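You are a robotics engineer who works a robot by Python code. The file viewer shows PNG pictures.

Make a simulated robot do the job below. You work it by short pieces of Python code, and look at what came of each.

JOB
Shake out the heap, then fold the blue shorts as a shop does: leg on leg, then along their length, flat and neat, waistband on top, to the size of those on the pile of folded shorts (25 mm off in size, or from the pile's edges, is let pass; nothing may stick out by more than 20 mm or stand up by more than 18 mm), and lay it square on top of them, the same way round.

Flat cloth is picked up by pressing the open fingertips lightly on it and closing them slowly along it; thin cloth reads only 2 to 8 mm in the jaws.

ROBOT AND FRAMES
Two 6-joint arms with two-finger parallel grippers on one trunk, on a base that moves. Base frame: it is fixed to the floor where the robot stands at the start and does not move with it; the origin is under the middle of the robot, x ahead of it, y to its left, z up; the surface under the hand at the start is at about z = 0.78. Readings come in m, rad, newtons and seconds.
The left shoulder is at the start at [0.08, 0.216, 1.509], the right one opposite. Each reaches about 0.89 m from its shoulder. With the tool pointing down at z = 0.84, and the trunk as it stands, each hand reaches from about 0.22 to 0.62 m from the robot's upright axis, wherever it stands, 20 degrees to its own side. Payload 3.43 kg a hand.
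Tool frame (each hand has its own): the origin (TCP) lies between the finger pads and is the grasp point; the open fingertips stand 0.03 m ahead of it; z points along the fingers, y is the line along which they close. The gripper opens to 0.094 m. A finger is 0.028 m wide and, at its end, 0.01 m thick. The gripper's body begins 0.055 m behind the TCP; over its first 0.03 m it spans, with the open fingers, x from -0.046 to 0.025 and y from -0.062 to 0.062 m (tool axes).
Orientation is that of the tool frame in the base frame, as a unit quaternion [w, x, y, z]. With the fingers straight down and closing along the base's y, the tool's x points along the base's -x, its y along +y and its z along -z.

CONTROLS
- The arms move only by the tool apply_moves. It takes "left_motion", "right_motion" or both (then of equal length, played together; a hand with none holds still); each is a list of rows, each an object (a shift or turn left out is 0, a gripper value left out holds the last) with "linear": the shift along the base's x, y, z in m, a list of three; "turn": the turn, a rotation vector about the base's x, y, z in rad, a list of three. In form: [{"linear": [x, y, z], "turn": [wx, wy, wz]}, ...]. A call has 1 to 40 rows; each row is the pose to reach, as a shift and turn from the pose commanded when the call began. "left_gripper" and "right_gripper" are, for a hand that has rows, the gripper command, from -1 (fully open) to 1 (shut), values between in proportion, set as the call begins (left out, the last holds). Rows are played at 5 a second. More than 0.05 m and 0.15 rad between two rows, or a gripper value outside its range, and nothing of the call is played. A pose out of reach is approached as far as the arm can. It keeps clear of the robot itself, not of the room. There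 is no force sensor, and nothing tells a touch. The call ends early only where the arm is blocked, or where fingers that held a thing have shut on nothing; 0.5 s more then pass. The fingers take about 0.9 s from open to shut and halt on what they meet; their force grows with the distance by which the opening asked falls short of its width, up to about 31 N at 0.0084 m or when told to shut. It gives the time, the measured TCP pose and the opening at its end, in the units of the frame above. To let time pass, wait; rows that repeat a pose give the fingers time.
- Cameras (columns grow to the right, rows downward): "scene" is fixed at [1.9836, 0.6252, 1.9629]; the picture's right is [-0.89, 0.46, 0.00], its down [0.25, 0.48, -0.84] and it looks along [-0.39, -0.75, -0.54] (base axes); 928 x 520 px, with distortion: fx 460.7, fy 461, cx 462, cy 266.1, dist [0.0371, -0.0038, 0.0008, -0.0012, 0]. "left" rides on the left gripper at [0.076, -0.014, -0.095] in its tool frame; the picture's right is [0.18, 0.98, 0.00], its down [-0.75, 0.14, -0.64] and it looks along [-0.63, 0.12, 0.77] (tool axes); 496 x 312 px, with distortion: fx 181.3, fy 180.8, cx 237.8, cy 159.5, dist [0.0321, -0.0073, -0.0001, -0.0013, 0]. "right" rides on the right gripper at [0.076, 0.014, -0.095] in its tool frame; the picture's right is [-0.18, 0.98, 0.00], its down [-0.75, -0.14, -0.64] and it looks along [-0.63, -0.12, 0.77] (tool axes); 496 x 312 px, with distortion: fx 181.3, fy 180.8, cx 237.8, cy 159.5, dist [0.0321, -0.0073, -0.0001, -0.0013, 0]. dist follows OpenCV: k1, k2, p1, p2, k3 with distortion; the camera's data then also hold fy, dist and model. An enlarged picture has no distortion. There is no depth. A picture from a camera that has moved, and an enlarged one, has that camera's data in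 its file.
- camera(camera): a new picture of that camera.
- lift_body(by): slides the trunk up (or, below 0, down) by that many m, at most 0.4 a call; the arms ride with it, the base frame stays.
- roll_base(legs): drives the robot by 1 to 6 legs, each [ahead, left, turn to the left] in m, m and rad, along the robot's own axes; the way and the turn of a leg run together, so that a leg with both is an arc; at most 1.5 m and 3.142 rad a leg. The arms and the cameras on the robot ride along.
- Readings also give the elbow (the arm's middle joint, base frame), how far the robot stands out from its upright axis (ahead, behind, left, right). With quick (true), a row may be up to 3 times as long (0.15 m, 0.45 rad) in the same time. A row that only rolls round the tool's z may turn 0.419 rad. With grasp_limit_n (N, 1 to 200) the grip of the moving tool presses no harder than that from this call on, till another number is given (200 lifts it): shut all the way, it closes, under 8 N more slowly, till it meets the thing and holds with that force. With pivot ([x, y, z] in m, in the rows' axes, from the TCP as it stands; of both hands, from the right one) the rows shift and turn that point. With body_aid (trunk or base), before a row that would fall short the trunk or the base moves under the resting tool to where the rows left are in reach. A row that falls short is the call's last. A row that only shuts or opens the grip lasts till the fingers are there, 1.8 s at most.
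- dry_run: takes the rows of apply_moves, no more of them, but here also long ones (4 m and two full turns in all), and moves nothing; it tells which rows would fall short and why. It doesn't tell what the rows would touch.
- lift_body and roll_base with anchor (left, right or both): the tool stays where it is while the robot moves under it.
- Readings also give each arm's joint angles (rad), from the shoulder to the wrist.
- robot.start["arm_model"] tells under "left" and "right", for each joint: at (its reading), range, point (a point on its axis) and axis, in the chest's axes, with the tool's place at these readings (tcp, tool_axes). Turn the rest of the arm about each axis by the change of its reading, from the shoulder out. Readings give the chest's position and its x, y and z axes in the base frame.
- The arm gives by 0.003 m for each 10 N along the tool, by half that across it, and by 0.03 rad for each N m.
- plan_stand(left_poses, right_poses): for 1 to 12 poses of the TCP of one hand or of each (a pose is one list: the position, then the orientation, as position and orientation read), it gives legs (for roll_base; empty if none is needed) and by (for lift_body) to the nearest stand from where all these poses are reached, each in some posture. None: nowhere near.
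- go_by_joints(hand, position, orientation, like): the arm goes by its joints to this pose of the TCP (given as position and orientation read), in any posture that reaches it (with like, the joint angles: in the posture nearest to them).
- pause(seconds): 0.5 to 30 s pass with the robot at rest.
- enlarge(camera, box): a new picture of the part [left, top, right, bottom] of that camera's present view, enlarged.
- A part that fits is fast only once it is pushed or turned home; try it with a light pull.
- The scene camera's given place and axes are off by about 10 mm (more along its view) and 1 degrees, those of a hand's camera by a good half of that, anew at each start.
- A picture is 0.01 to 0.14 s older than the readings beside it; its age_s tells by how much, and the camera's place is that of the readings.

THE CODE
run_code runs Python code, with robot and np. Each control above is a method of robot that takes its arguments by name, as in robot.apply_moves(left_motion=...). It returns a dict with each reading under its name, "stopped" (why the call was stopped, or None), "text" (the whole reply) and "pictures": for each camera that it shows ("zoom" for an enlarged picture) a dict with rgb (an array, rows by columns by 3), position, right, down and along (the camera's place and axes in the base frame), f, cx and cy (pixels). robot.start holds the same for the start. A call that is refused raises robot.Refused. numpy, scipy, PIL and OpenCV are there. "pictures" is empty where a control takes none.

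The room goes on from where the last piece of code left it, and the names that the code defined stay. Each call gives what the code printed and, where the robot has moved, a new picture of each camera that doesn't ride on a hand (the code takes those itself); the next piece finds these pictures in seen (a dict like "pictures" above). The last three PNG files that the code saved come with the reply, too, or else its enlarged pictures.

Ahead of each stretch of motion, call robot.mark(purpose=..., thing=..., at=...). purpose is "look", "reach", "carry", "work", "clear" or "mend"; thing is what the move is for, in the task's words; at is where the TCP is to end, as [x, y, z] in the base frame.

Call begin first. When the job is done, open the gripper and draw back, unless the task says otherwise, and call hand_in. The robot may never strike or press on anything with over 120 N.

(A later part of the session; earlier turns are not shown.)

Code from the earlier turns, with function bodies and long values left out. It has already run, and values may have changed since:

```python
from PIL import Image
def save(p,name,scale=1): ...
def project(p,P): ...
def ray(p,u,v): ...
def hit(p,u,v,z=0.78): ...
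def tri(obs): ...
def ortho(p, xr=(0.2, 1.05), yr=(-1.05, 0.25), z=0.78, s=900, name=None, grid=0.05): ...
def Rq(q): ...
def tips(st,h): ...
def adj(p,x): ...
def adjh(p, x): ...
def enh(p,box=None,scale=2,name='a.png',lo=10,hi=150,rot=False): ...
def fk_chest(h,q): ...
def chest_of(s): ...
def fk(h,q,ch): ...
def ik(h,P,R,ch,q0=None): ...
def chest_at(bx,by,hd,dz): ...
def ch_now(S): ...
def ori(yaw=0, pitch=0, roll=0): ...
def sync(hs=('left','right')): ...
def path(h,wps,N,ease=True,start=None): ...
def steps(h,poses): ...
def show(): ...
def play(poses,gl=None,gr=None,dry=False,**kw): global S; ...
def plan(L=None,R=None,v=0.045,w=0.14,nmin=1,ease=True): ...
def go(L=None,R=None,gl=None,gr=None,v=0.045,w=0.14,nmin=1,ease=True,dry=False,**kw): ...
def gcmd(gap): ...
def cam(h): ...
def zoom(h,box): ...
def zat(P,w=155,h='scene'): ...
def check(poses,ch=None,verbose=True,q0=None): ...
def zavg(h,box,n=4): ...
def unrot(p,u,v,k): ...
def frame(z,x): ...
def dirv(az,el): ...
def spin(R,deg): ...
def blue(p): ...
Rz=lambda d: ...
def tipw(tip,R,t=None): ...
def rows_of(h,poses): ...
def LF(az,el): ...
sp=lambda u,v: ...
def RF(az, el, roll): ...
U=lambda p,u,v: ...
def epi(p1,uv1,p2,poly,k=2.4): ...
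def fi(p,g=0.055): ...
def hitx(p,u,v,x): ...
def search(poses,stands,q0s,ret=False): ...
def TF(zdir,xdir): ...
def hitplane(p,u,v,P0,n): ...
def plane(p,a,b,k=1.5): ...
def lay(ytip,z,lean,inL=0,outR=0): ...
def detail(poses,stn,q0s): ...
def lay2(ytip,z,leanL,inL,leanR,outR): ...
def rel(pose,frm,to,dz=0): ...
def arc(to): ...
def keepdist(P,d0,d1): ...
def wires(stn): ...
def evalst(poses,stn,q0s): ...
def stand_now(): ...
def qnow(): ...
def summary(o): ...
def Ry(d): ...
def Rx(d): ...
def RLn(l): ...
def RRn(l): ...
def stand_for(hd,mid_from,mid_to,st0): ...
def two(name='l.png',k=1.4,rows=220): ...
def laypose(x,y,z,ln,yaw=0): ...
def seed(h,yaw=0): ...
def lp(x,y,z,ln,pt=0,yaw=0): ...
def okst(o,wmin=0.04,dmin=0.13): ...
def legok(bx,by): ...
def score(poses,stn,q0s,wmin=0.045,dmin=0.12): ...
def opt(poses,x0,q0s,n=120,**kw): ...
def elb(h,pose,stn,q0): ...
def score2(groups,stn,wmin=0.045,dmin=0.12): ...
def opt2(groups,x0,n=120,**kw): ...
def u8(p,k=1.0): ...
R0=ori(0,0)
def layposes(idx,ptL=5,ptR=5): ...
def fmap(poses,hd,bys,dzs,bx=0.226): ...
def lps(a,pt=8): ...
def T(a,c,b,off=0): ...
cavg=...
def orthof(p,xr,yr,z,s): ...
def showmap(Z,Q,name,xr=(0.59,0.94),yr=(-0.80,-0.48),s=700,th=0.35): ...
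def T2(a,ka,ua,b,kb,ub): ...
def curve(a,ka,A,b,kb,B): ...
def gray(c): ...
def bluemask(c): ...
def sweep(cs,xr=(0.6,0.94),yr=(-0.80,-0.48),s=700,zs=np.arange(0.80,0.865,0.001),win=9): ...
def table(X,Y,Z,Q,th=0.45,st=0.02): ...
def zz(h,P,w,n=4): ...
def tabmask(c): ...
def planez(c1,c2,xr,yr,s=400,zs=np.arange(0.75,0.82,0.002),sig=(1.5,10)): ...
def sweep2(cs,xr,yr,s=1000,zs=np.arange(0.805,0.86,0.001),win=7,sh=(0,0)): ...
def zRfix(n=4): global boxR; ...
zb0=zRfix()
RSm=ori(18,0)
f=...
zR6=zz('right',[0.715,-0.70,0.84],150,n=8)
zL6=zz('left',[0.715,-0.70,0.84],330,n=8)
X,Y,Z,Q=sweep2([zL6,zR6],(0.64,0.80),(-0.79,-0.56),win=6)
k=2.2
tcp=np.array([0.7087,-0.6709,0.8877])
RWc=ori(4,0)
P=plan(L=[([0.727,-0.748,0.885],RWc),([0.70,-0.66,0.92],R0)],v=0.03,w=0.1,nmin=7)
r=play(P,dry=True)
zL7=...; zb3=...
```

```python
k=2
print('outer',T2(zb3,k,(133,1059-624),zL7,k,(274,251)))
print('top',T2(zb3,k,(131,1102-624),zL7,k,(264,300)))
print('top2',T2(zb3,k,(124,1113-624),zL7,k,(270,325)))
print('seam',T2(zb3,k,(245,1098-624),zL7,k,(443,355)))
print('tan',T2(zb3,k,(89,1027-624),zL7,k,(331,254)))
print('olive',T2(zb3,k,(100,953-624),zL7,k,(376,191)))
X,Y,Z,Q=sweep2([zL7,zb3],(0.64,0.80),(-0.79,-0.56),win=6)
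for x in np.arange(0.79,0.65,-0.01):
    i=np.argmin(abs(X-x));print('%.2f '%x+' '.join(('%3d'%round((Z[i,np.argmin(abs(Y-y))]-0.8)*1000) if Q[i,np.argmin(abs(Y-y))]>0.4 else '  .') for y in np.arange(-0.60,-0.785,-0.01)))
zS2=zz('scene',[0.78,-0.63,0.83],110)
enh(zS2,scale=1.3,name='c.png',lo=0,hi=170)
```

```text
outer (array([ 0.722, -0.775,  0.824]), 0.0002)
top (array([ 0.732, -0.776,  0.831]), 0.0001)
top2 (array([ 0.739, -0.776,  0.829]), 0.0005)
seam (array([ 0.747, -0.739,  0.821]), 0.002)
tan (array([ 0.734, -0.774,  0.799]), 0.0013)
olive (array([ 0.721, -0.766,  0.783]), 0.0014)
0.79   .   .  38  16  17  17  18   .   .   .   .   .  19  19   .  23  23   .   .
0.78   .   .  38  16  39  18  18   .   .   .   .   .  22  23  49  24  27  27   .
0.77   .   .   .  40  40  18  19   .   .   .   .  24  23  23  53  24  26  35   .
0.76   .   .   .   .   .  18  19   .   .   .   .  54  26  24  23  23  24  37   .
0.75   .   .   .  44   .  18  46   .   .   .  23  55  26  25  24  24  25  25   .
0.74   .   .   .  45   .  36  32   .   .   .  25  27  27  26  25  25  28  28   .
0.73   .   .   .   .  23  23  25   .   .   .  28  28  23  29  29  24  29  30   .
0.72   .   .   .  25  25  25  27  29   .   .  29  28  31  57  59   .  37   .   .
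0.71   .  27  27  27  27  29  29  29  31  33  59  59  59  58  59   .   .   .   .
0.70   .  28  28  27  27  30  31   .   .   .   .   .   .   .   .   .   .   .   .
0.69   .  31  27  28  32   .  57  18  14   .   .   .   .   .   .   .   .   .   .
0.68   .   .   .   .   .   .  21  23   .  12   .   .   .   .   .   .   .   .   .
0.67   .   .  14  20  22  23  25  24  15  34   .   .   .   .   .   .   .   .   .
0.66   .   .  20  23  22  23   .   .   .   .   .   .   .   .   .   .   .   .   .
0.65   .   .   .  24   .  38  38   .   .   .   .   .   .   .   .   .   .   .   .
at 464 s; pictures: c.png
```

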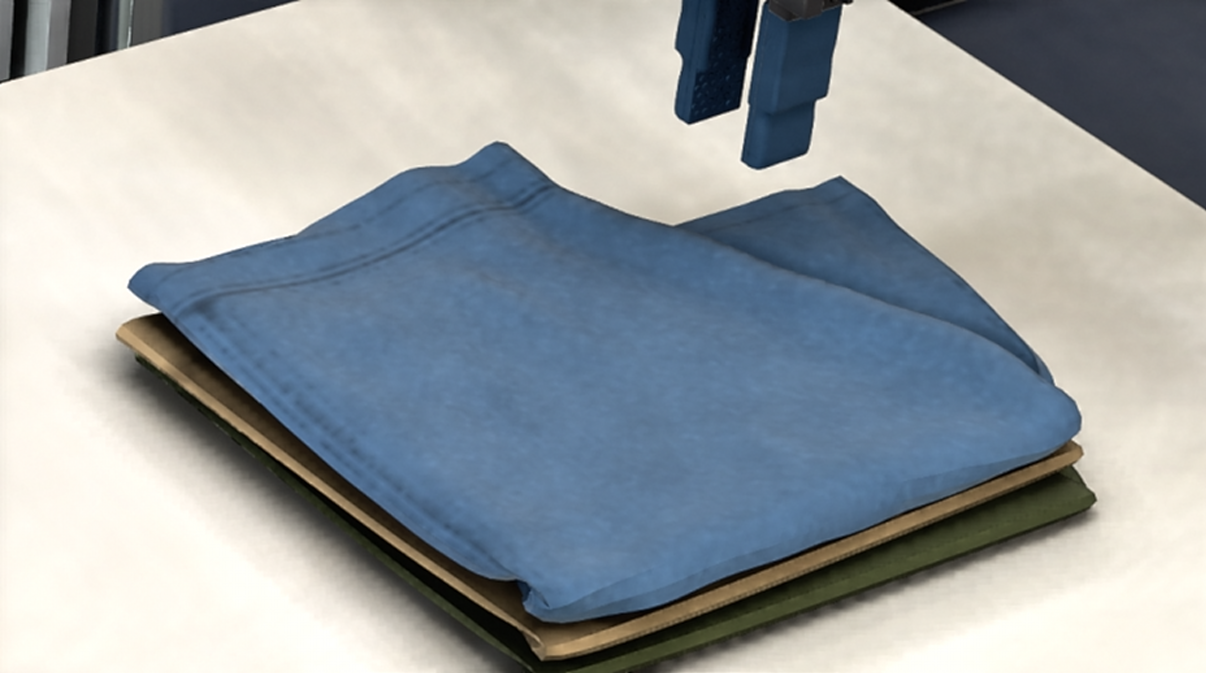

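```python
done=False
for tl,pl_,tr,pr_ in (([0.59,-0.50,1.01],18,[0.53,-0.93,0.99],12),([0.59,-0.50,1.0],25,[0.54,-0.93,0.97],12),([0.60,-0.50,0.98],20,[0.55,-0.93,0.95],8)):
    P=plan(L=[(tl,ori(-10,pl_))],R=[(tr,ori(-10,pr_))],v=0.04,w=0.1,nmin=6)
    r=play(P,dry=True)
    if 'every row' in r['text']:
        robot.mark(purpose="clear",thing="blue shorts on the pile",at=tl)
        play(P,gl=-1,gr=-1);done=True;break
if done:
    cLf=cavg('left',5);enh(cLf,scale=2.2,name='b.png',lo=0,hi=220)
    zS3=zz('scene',[0.78,-0.63,0.83],130);enh(zS3,scale=1.2,name='c.png',lo=0,hi=190)
```

```text
left hand would fall short: row 5, 6, 7 (row 5: the arm would meet the robot's body; short by 0.006 m and 0.017 rad; no clear posture reaches the last pose from here; it does with the base -0.071 m ahead and 0.071 to the left; it does with the tool turned by [0.489, -0.087, 0.157] rad about the base axes; with body_aid the robot looks for a place from which the rows are in reach)
left hand would fall short: row 5, 6, 7 (row 5: the arm would meet the robot's body; short by 0.009 m and 0.017 rad; no clear posture reaches the last pose from here; it does with the base -0.071 m ahead and 0.071 to the left; it does with the tool turned by [0.471, -0.087, 0.227] rad about the base axes; with body_aid the robot looks for a place from which the rows are in reach)
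left hand would fall short: row 5, 6, 7 (row 5: the arm would meet the robot's body; short by 0.008 m and 0.017 rad; no clear posture reaches the last pose from here; it does with the base -0.071 m ahead and 0.071 to the left; it does with the tool turned by [0.244, -0.035, 0.087] rad about the base axes; with body_aid the robot looks for a place from which the rows are in reach)
at 464 s; pictures: scene
```

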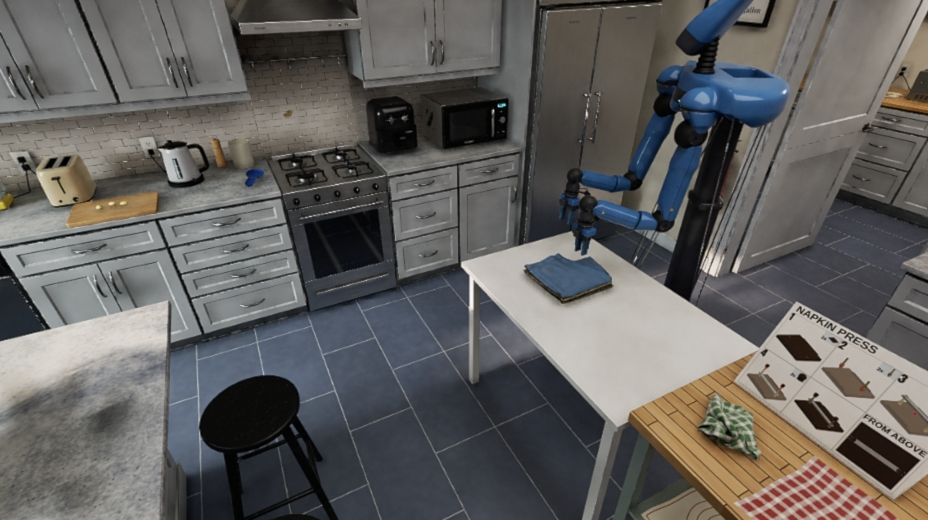

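```python
done=False
for tl,ol,tr,pr_ in (([0.70,-0.40,1.02],ori(0,20),[0.55,-0.94,0.99],12),([0.72,-0.40,1.0],ori(5,20),[0.55,-0.94,0.97],12),([0.72,-0.42,0.98],ori(5,15),[0.56,-0.94,0.95],8)):
    P=plan(L=[(tl,ol)],R=[(tr,ori(-10,pr_))],v=0.04,w=0.1,nmin=6)
    r=play(P,dry=True)
    if 'every row' in r['text']:
        robot.mark(purpose="clear",thing="blue shorts on the pile",at=tl)
        play(P,gl=-1,gr=-1);done=True;break
if done:
    cLf=cavg('left',5);enh(cLf,scale=2.2,name='b.png',lo=0,hi=220)
    zS3=zz('scene',[0.78,-0.63,0.83],130);enh(zS3,scale=1.2,name='c.png',lo=0,hi=190)
```

```text
left hand would fall short: row 6, 7, 8, 9 (row 6: the arm would meet the robot's body; short by 0.006 m and 0.0 rad; no clear posture reaches the last pose from here; it does with the base -0.071 m ahead and 0.071 to the left; it does with the tool turned by [-0.244, 0.0, -0.087] rad about the base axes; with body_aid the robot looks for a place from which the rows are in reach)
left hand would fall short: row 7, 8, 9 (row 7: the arm would meet the robot's body; short by 0.012 m and 0.017 rad; the last pose is in reach with the trunk moved by -0.05 m; with body_aid the robot looks for a place from which the rows are in reach)
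every row is in reach
left [0.72, -0.4183, 0.9805] err [0.     0.0017 0.0005] 0.008 gap 0.0939 q [0.887, -0.215, 0.0, 2.286, 0.044, -1.815, -0.122] el [0.378, -0.489, 1.059]
right [0.5602, -0.9377, 0.9508] err [0.0002 0.0023 0.0008] 0.005 gap 0.0939 q [-0.372, 0.14, 0.0, 1.822, 0.014, -1.827, -0.11] el [0.238, -0.845, 1.067]
t 466.0 stopped None base [0.2225, -0.5999, -0.658] chest z 1.4207
at 466 s; pictures: scene, b.png, c.png
```

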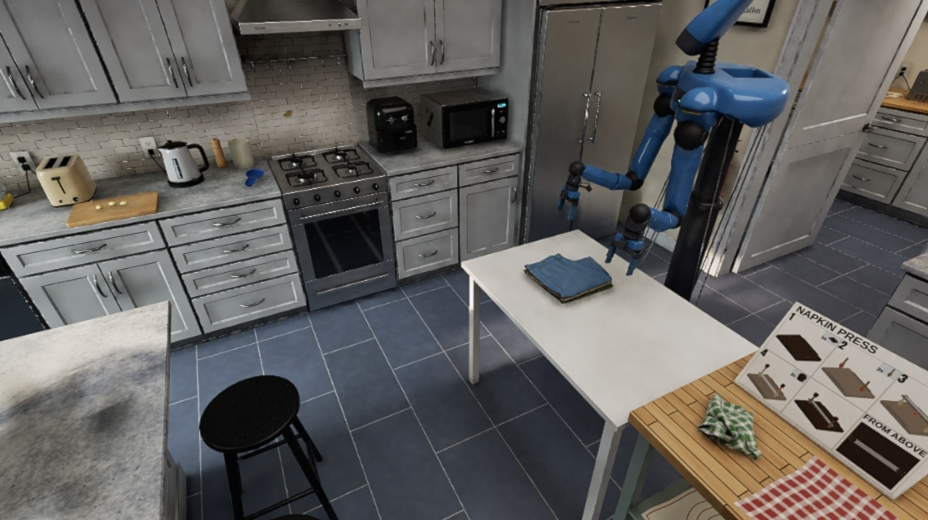

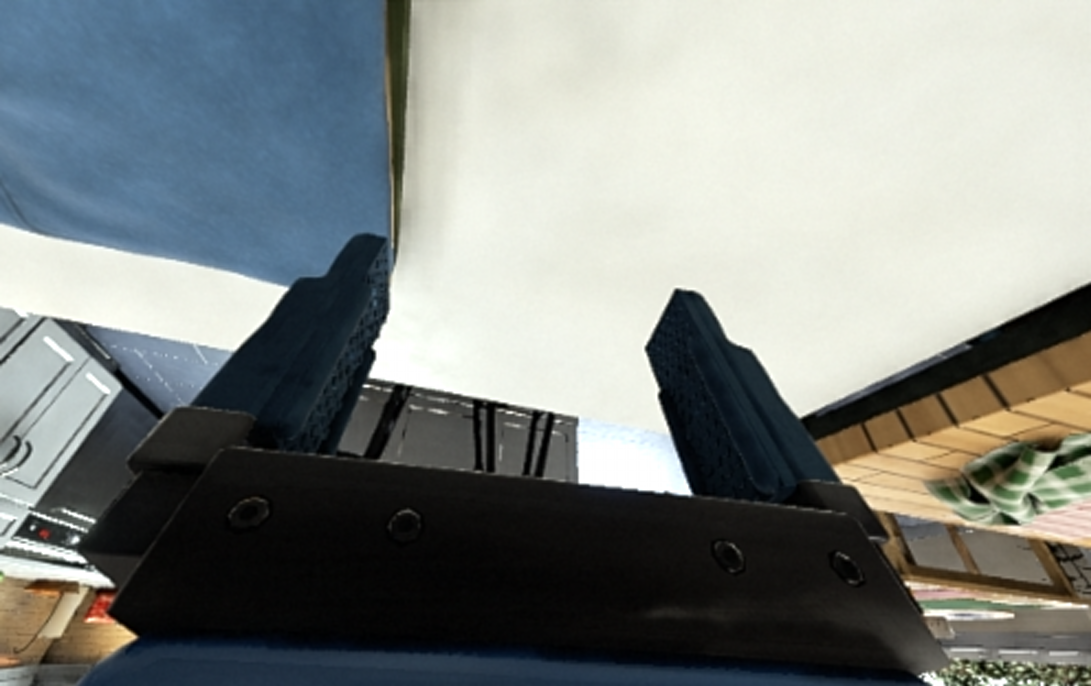

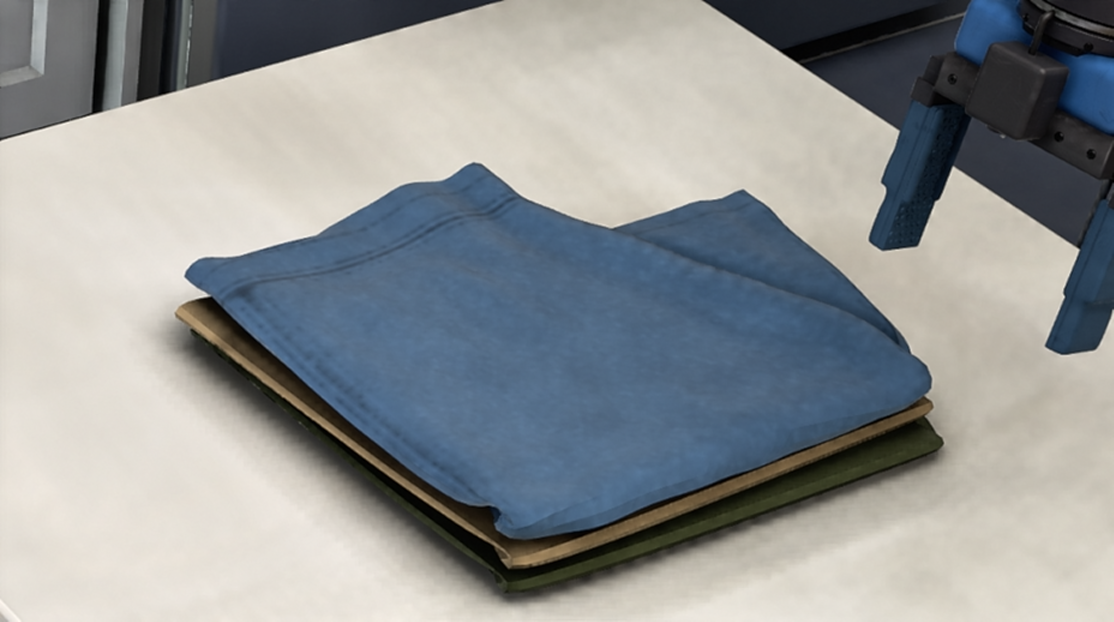

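Request:
hand_in()

```text
Handed in.
```

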